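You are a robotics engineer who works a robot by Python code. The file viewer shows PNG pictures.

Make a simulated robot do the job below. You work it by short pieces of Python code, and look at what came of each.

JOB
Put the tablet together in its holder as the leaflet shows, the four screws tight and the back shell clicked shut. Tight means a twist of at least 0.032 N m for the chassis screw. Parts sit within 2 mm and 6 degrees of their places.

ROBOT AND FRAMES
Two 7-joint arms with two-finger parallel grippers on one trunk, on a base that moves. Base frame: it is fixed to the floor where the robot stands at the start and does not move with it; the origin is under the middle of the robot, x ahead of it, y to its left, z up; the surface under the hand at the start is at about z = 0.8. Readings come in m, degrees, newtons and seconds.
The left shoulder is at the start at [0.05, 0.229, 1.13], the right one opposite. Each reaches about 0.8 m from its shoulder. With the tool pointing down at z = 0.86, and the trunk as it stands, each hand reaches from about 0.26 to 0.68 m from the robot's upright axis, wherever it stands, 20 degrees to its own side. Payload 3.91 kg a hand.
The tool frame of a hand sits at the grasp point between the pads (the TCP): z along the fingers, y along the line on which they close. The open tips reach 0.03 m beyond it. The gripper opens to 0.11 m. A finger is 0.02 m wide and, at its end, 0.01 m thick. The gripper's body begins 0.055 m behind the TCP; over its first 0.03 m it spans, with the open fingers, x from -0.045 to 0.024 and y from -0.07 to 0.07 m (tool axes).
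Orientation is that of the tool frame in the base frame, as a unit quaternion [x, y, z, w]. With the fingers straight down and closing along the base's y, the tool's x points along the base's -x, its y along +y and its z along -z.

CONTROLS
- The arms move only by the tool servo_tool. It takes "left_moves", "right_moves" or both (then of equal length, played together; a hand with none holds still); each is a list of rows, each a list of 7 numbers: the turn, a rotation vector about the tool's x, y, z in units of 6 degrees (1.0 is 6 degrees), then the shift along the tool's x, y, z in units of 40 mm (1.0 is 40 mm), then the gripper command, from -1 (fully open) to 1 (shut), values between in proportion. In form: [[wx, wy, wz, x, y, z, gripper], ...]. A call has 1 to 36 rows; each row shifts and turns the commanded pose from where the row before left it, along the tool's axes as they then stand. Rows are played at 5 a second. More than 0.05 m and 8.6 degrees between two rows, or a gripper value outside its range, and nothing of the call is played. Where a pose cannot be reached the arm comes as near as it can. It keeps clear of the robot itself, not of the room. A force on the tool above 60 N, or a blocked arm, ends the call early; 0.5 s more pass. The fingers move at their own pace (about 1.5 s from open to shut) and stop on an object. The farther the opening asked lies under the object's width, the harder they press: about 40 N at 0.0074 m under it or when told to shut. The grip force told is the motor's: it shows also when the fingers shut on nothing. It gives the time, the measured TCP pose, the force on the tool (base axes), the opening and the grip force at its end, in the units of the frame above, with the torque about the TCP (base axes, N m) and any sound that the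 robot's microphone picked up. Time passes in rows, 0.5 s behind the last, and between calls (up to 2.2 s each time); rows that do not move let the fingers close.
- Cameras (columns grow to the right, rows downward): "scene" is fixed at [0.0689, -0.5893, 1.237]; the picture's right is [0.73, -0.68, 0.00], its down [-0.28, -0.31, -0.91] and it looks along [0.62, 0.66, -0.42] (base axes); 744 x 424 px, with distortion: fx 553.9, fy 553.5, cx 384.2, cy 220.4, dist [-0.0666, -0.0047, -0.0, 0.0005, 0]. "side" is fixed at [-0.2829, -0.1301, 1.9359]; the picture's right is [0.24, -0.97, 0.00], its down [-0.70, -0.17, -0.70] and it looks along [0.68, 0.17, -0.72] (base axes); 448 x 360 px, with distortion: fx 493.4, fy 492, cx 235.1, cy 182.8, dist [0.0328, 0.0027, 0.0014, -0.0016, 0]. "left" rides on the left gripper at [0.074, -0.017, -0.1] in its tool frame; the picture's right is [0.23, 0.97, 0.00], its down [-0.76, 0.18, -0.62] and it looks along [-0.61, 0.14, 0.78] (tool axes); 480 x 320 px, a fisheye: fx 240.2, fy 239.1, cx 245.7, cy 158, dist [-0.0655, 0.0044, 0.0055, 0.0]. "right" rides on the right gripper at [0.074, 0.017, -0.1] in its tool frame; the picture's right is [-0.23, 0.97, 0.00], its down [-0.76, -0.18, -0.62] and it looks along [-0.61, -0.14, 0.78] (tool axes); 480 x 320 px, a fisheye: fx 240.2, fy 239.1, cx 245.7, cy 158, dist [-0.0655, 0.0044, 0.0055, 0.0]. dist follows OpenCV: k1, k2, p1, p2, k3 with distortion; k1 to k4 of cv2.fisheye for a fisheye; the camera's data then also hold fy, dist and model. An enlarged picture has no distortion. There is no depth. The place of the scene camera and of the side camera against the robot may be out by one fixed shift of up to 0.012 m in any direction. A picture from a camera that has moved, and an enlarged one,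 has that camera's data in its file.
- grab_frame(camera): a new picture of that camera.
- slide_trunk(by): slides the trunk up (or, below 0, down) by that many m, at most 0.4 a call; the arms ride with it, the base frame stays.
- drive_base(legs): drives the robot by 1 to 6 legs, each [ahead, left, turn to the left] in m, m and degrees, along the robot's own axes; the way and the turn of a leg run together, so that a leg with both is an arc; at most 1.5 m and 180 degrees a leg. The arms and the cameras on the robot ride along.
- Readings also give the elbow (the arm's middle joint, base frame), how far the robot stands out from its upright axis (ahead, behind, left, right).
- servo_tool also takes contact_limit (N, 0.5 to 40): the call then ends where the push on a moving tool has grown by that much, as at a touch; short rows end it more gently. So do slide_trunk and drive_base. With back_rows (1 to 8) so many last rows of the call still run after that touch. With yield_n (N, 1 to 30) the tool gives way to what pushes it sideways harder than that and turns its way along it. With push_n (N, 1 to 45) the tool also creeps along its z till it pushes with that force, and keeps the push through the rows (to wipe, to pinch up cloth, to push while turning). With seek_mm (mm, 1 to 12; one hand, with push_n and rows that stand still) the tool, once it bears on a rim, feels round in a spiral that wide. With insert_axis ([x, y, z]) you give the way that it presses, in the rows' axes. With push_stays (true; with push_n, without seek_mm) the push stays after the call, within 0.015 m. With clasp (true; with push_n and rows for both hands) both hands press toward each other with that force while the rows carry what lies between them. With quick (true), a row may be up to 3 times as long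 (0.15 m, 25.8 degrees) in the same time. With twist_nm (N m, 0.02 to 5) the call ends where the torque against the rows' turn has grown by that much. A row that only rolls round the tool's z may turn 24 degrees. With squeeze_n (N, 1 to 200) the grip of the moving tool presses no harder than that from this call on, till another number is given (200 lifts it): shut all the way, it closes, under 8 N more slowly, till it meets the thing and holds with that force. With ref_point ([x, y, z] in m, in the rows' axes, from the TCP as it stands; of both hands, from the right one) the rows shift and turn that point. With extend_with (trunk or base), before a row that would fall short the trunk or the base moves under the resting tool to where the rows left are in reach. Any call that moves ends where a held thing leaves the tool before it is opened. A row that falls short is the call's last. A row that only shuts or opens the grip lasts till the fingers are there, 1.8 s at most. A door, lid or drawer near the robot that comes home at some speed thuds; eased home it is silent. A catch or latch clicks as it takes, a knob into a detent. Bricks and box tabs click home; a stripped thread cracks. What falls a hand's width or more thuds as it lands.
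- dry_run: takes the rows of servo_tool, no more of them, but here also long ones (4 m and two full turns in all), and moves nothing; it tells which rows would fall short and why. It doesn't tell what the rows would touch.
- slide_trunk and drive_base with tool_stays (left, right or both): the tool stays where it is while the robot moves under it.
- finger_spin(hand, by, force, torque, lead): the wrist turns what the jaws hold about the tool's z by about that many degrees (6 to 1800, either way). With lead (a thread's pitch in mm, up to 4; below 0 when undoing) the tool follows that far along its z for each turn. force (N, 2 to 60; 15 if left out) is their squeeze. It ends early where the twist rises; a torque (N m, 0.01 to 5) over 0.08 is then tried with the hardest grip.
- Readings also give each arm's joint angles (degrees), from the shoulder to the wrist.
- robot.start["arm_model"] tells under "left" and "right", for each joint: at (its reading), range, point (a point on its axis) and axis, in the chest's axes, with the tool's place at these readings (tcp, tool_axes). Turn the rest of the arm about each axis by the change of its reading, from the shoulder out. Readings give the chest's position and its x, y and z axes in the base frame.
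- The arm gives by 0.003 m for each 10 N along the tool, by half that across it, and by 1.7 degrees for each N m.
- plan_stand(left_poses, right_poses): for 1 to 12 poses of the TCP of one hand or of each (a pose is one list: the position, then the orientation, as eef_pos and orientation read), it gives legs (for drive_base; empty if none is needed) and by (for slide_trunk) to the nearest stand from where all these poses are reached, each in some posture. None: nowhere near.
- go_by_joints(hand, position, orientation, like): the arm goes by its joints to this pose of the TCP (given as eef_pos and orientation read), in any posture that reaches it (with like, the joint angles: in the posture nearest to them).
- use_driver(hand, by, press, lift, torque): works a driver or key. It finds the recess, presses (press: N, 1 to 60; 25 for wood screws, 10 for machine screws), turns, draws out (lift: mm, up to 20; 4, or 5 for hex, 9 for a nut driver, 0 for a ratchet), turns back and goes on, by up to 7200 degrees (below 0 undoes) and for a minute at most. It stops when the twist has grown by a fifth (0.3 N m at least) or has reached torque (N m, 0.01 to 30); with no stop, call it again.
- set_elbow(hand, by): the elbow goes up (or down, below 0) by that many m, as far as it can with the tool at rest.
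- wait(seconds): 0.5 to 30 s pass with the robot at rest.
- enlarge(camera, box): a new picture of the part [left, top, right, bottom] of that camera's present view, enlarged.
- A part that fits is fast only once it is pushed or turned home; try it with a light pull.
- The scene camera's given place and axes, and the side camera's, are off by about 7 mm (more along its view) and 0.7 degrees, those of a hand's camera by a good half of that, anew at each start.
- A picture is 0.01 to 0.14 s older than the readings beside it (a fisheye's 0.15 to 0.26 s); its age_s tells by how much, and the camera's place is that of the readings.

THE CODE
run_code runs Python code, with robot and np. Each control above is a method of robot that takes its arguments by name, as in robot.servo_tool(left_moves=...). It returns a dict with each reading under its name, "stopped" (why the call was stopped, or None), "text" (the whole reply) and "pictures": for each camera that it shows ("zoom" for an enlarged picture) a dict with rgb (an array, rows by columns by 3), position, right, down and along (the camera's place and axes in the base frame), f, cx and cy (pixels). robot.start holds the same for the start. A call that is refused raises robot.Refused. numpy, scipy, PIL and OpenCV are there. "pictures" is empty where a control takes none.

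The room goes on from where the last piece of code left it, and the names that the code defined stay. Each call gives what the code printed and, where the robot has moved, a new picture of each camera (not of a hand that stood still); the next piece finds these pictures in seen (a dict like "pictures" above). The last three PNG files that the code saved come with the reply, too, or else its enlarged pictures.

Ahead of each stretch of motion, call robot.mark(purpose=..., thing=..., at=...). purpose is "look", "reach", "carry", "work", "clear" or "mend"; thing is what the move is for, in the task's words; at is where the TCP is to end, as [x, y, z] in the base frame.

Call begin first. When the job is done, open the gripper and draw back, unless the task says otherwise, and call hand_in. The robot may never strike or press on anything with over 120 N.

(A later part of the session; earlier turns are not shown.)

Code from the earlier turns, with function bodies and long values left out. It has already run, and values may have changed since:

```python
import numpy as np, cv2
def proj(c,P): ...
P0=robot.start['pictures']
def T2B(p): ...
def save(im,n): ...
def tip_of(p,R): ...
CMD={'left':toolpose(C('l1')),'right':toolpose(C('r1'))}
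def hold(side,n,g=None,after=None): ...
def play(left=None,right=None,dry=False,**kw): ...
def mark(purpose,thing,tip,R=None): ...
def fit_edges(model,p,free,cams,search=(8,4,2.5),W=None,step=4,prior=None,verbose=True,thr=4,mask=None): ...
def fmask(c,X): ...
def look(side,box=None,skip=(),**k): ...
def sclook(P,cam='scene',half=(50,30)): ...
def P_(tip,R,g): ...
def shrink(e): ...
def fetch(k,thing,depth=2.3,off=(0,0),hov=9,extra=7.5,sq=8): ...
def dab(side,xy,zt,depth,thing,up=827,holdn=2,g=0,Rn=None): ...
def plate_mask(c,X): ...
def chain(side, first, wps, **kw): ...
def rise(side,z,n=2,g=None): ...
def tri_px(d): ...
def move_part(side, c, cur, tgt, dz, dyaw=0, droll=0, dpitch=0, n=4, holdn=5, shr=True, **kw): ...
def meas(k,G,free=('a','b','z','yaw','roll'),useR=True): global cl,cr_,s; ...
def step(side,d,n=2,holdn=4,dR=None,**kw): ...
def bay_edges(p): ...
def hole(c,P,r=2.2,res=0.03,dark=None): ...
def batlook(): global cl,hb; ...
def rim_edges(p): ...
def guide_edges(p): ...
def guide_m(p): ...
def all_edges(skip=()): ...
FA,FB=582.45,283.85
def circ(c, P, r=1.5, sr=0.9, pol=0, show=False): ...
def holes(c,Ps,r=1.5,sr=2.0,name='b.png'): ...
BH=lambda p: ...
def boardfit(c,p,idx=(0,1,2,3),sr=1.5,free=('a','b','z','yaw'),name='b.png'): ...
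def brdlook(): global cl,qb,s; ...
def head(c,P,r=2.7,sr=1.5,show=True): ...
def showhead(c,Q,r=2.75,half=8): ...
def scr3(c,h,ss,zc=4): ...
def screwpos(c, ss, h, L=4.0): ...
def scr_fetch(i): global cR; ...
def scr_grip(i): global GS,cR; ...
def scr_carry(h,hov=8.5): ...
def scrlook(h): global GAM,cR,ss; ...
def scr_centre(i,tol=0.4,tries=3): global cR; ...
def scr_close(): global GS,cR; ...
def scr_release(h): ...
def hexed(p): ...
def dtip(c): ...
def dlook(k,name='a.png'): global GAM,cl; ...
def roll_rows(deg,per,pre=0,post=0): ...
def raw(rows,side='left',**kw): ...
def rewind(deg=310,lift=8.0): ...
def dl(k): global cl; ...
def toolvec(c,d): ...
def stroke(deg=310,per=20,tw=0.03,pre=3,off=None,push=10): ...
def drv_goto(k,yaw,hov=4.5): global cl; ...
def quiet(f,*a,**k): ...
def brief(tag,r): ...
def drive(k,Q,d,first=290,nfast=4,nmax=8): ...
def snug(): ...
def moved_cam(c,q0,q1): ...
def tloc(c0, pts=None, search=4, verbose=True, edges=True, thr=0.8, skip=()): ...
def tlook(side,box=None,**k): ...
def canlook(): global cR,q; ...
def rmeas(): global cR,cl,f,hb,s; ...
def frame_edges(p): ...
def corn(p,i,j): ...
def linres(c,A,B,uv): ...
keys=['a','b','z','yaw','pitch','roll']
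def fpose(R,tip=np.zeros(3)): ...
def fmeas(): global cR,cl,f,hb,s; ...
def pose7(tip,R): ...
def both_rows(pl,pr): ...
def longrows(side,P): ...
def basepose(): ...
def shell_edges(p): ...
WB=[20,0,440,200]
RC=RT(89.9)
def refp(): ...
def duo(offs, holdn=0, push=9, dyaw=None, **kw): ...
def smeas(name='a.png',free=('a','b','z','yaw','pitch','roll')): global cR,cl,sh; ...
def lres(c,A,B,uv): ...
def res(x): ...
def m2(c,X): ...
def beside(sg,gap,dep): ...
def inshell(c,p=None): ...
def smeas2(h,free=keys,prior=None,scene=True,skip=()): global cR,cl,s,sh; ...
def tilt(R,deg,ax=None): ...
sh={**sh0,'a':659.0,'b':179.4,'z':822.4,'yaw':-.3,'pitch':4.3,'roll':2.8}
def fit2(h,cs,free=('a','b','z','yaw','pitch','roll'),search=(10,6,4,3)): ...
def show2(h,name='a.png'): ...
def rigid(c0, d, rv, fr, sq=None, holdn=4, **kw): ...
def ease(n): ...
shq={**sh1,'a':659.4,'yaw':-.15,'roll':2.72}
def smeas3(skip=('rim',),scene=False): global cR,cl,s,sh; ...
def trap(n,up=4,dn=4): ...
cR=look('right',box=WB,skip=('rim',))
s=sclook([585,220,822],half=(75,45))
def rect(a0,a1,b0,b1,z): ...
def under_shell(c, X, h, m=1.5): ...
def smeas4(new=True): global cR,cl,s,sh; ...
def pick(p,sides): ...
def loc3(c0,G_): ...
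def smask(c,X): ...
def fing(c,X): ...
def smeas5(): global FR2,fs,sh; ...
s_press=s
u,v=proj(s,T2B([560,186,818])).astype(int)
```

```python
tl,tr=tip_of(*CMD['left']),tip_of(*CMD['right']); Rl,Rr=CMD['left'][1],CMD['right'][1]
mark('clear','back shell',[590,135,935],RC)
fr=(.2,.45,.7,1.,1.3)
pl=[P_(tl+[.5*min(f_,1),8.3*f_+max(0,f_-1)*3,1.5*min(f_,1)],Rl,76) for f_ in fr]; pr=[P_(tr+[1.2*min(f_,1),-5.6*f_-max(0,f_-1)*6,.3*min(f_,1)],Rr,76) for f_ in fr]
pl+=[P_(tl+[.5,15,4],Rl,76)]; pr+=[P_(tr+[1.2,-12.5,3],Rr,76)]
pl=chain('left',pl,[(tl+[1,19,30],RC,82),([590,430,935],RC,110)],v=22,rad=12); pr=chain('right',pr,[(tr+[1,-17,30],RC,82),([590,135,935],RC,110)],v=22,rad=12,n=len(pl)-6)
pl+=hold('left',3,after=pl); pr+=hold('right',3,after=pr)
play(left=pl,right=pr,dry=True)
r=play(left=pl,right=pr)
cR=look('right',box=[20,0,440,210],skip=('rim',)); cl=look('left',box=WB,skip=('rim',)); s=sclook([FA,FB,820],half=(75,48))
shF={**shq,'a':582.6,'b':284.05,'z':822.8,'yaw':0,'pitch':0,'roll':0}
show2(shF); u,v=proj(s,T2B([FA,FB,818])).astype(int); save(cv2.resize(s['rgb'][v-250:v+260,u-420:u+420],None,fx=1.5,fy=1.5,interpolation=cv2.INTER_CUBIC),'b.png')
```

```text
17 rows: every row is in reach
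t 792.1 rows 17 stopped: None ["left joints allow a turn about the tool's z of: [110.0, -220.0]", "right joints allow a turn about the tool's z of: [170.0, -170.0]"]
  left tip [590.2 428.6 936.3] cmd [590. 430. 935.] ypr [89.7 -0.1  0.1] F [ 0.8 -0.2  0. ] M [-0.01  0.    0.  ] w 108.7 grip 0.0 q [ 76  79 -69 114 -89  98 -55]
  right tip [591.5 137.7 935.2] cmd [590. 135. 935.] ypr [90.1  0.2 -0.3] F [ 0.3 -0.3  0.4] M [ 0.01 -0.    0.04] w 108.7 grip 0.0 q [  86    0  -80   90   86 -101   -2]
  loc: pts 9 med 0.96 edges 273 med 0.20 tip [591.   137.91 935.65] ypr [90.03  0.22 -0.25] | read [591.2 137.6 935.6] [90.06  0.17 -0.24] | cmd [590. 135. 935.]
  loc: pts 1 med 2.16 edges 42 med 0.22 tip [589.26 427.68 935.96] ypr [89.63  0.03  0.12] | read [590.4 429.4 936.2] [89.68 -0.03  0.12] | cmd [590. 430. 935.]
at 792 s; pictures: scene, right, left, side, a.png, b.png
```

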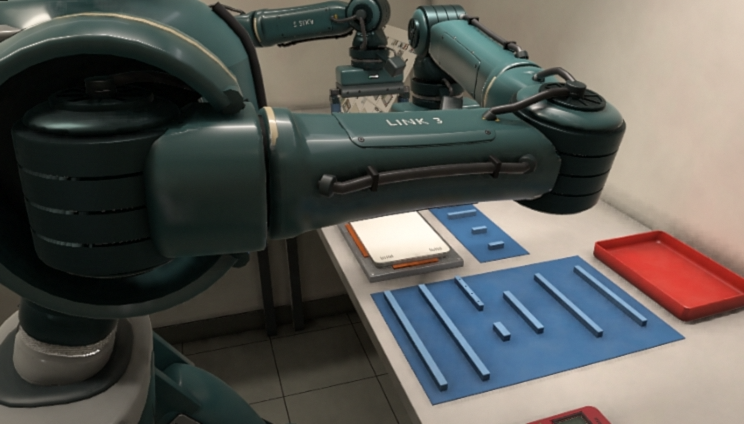

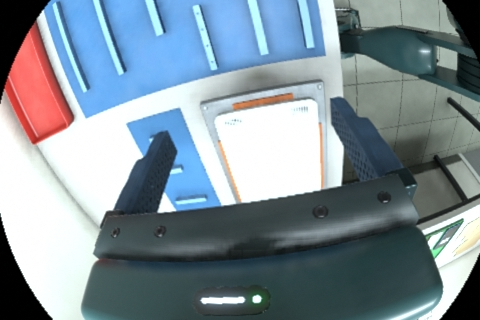

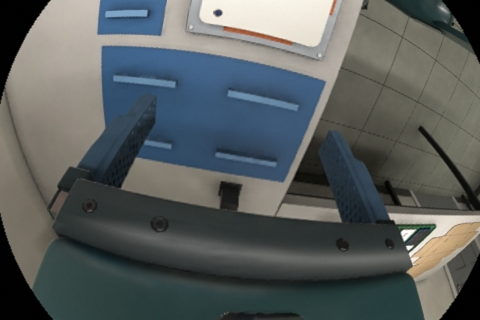

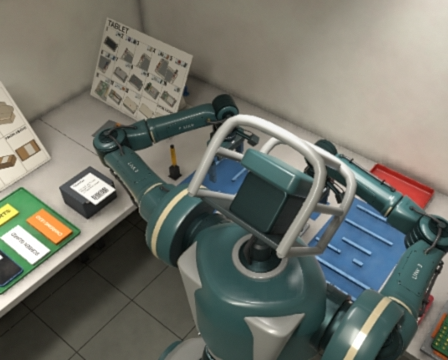

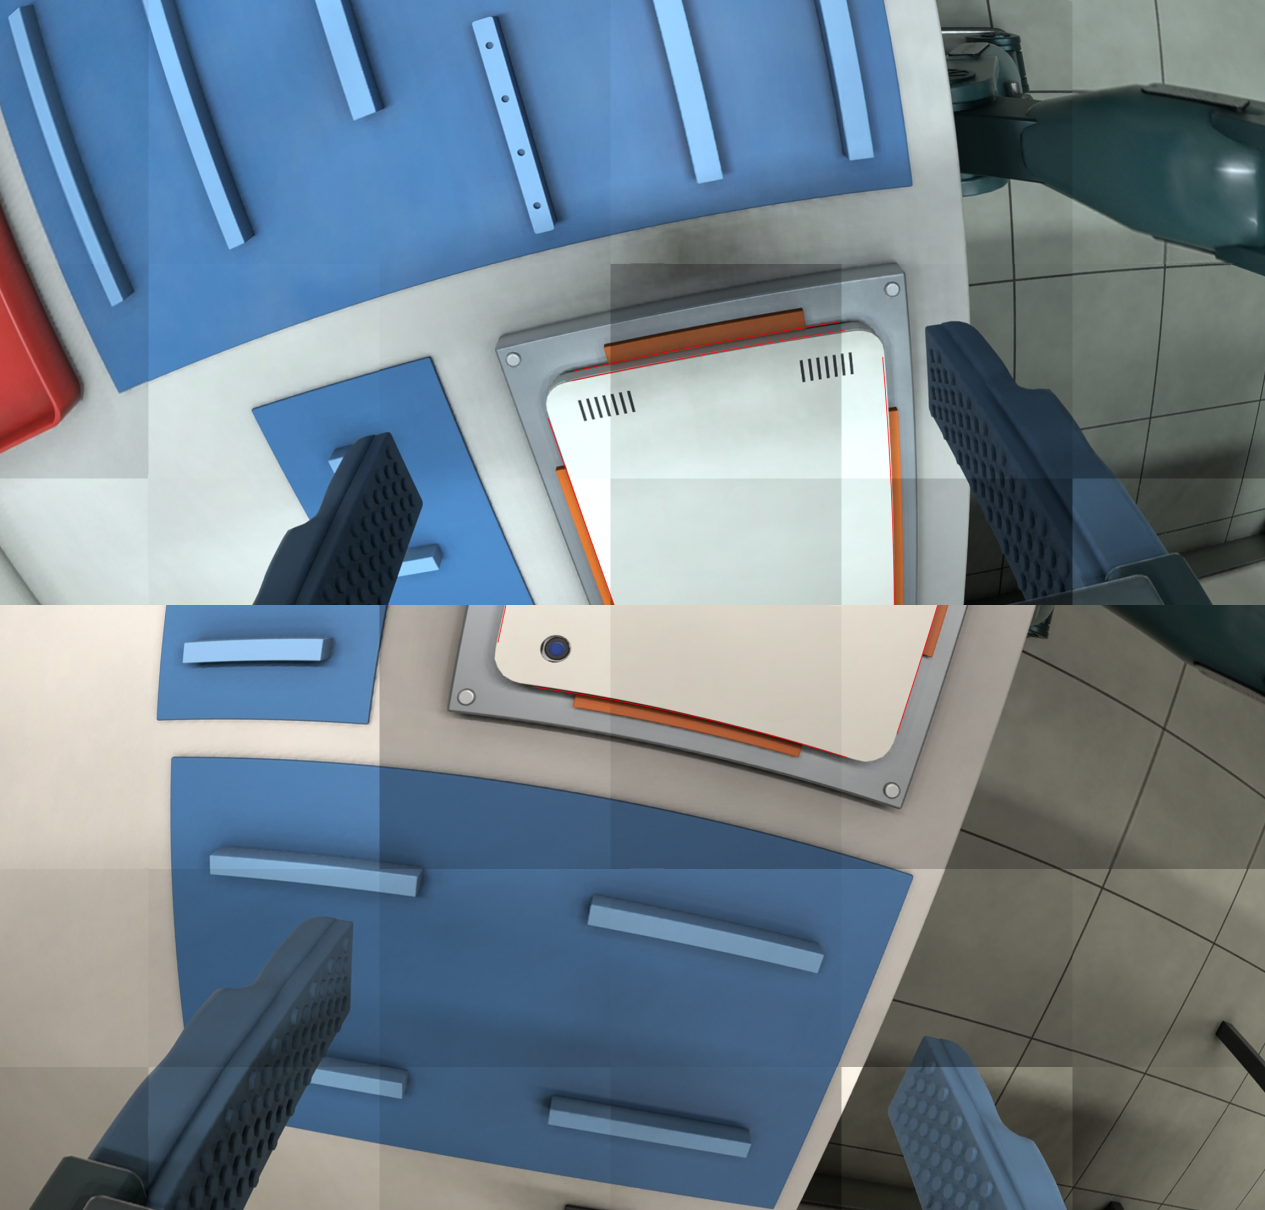

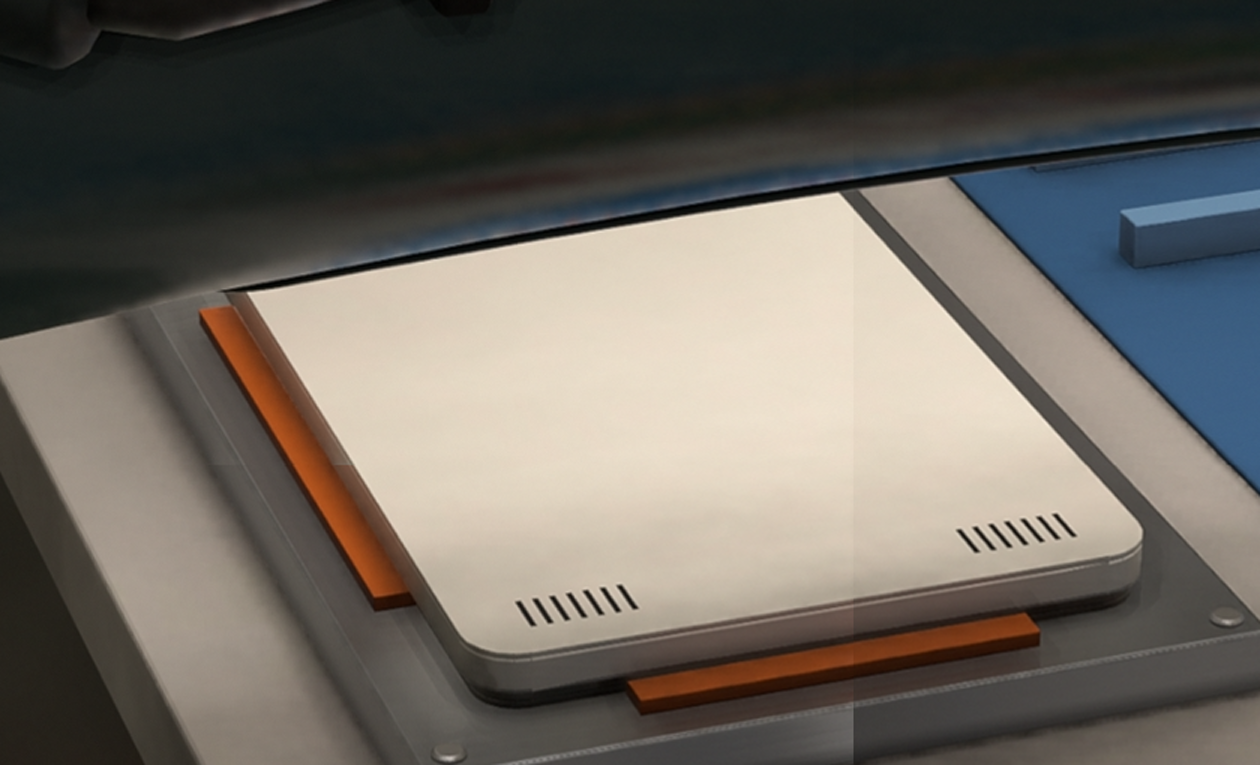

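```python
fin=fit_edges(shell_edges,shF,keys,[cR,s,cl],search=(4,3,2),mask=lambda c,X:(fmask(c,X) if c['cam']!='scene' else X[...,1]>330),step=8,prior=dict(z=.3,pitch=.2,roll=.2))
now={k:robot.grab_frame(camera=k)['pictures'][k]['rgb'] for k in('side','scene')}
save(cv2.resize(np.hstack([P0['side']['rgb'],now['side']]),None,fx=1.6,fy=1.6,interpolation=cv2.INTER_CUBIC),'a.png')
save(cv2.resize(np.vstack([P0['scene']['rgb'],now['scene']]),None,fx=1.3,fy=1.3,interpolation=cv2.INTER_CUBIC),'b.png')
```

```text
{'a': 582.47, 'b': 283.75, 'z': 823.36, 'yaw': -0.32, 'pitch': 0.05, 'roll': -0.38, 'med': 0.36, 'n': 389}
at 792 s; pictures: a.png, b.png
```

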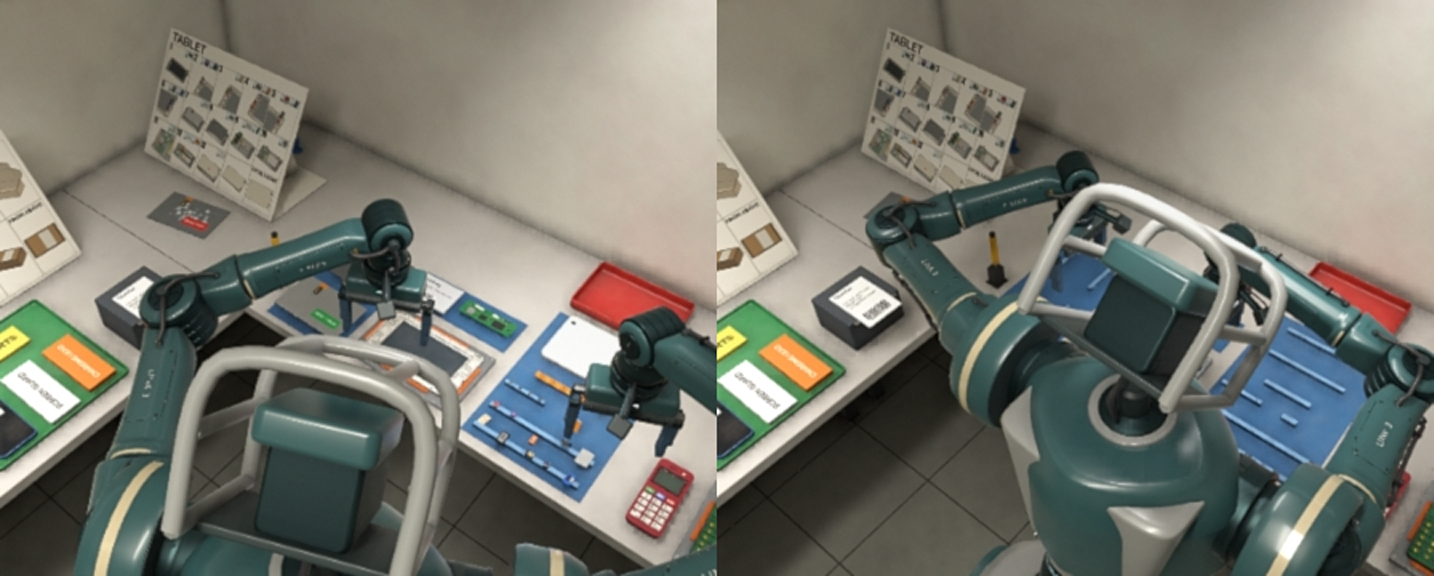

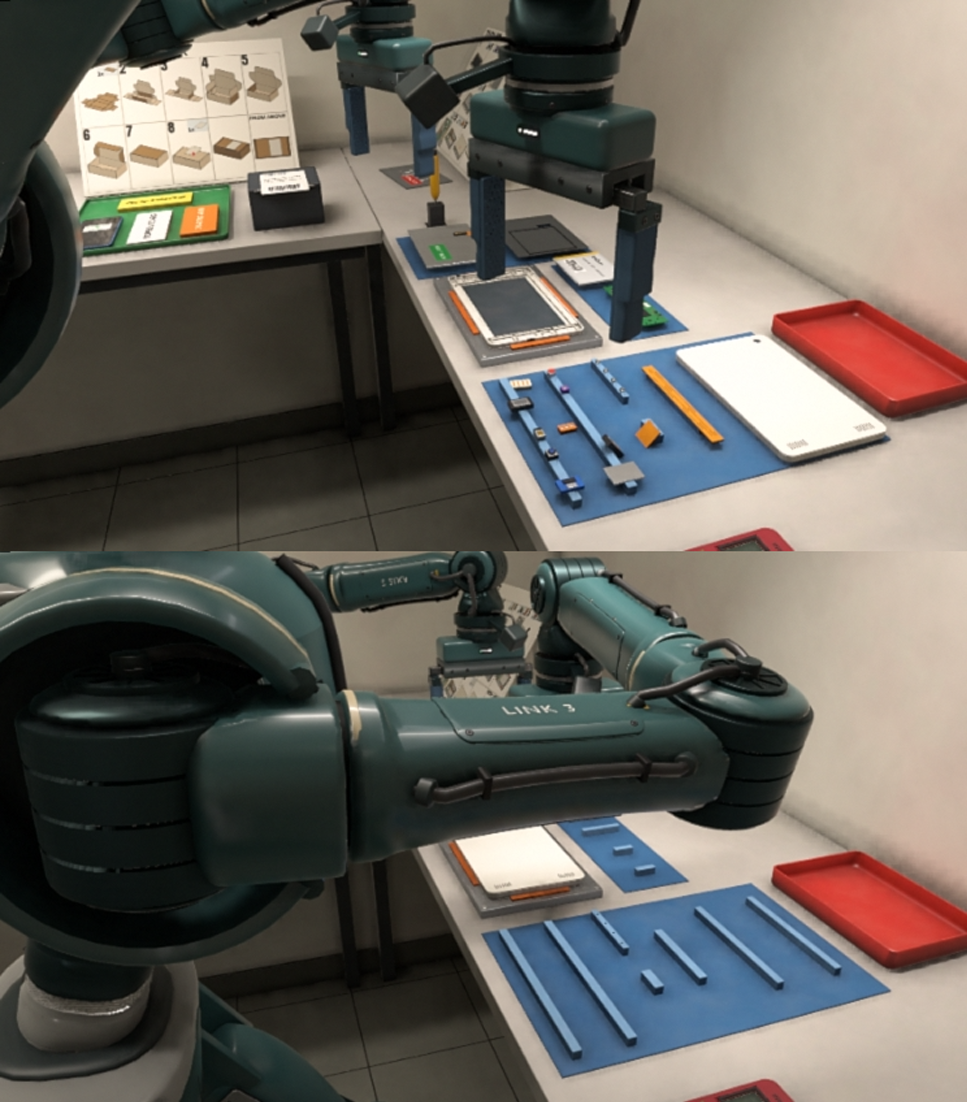

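Request:
hand_in()

```text
Handed in.
```

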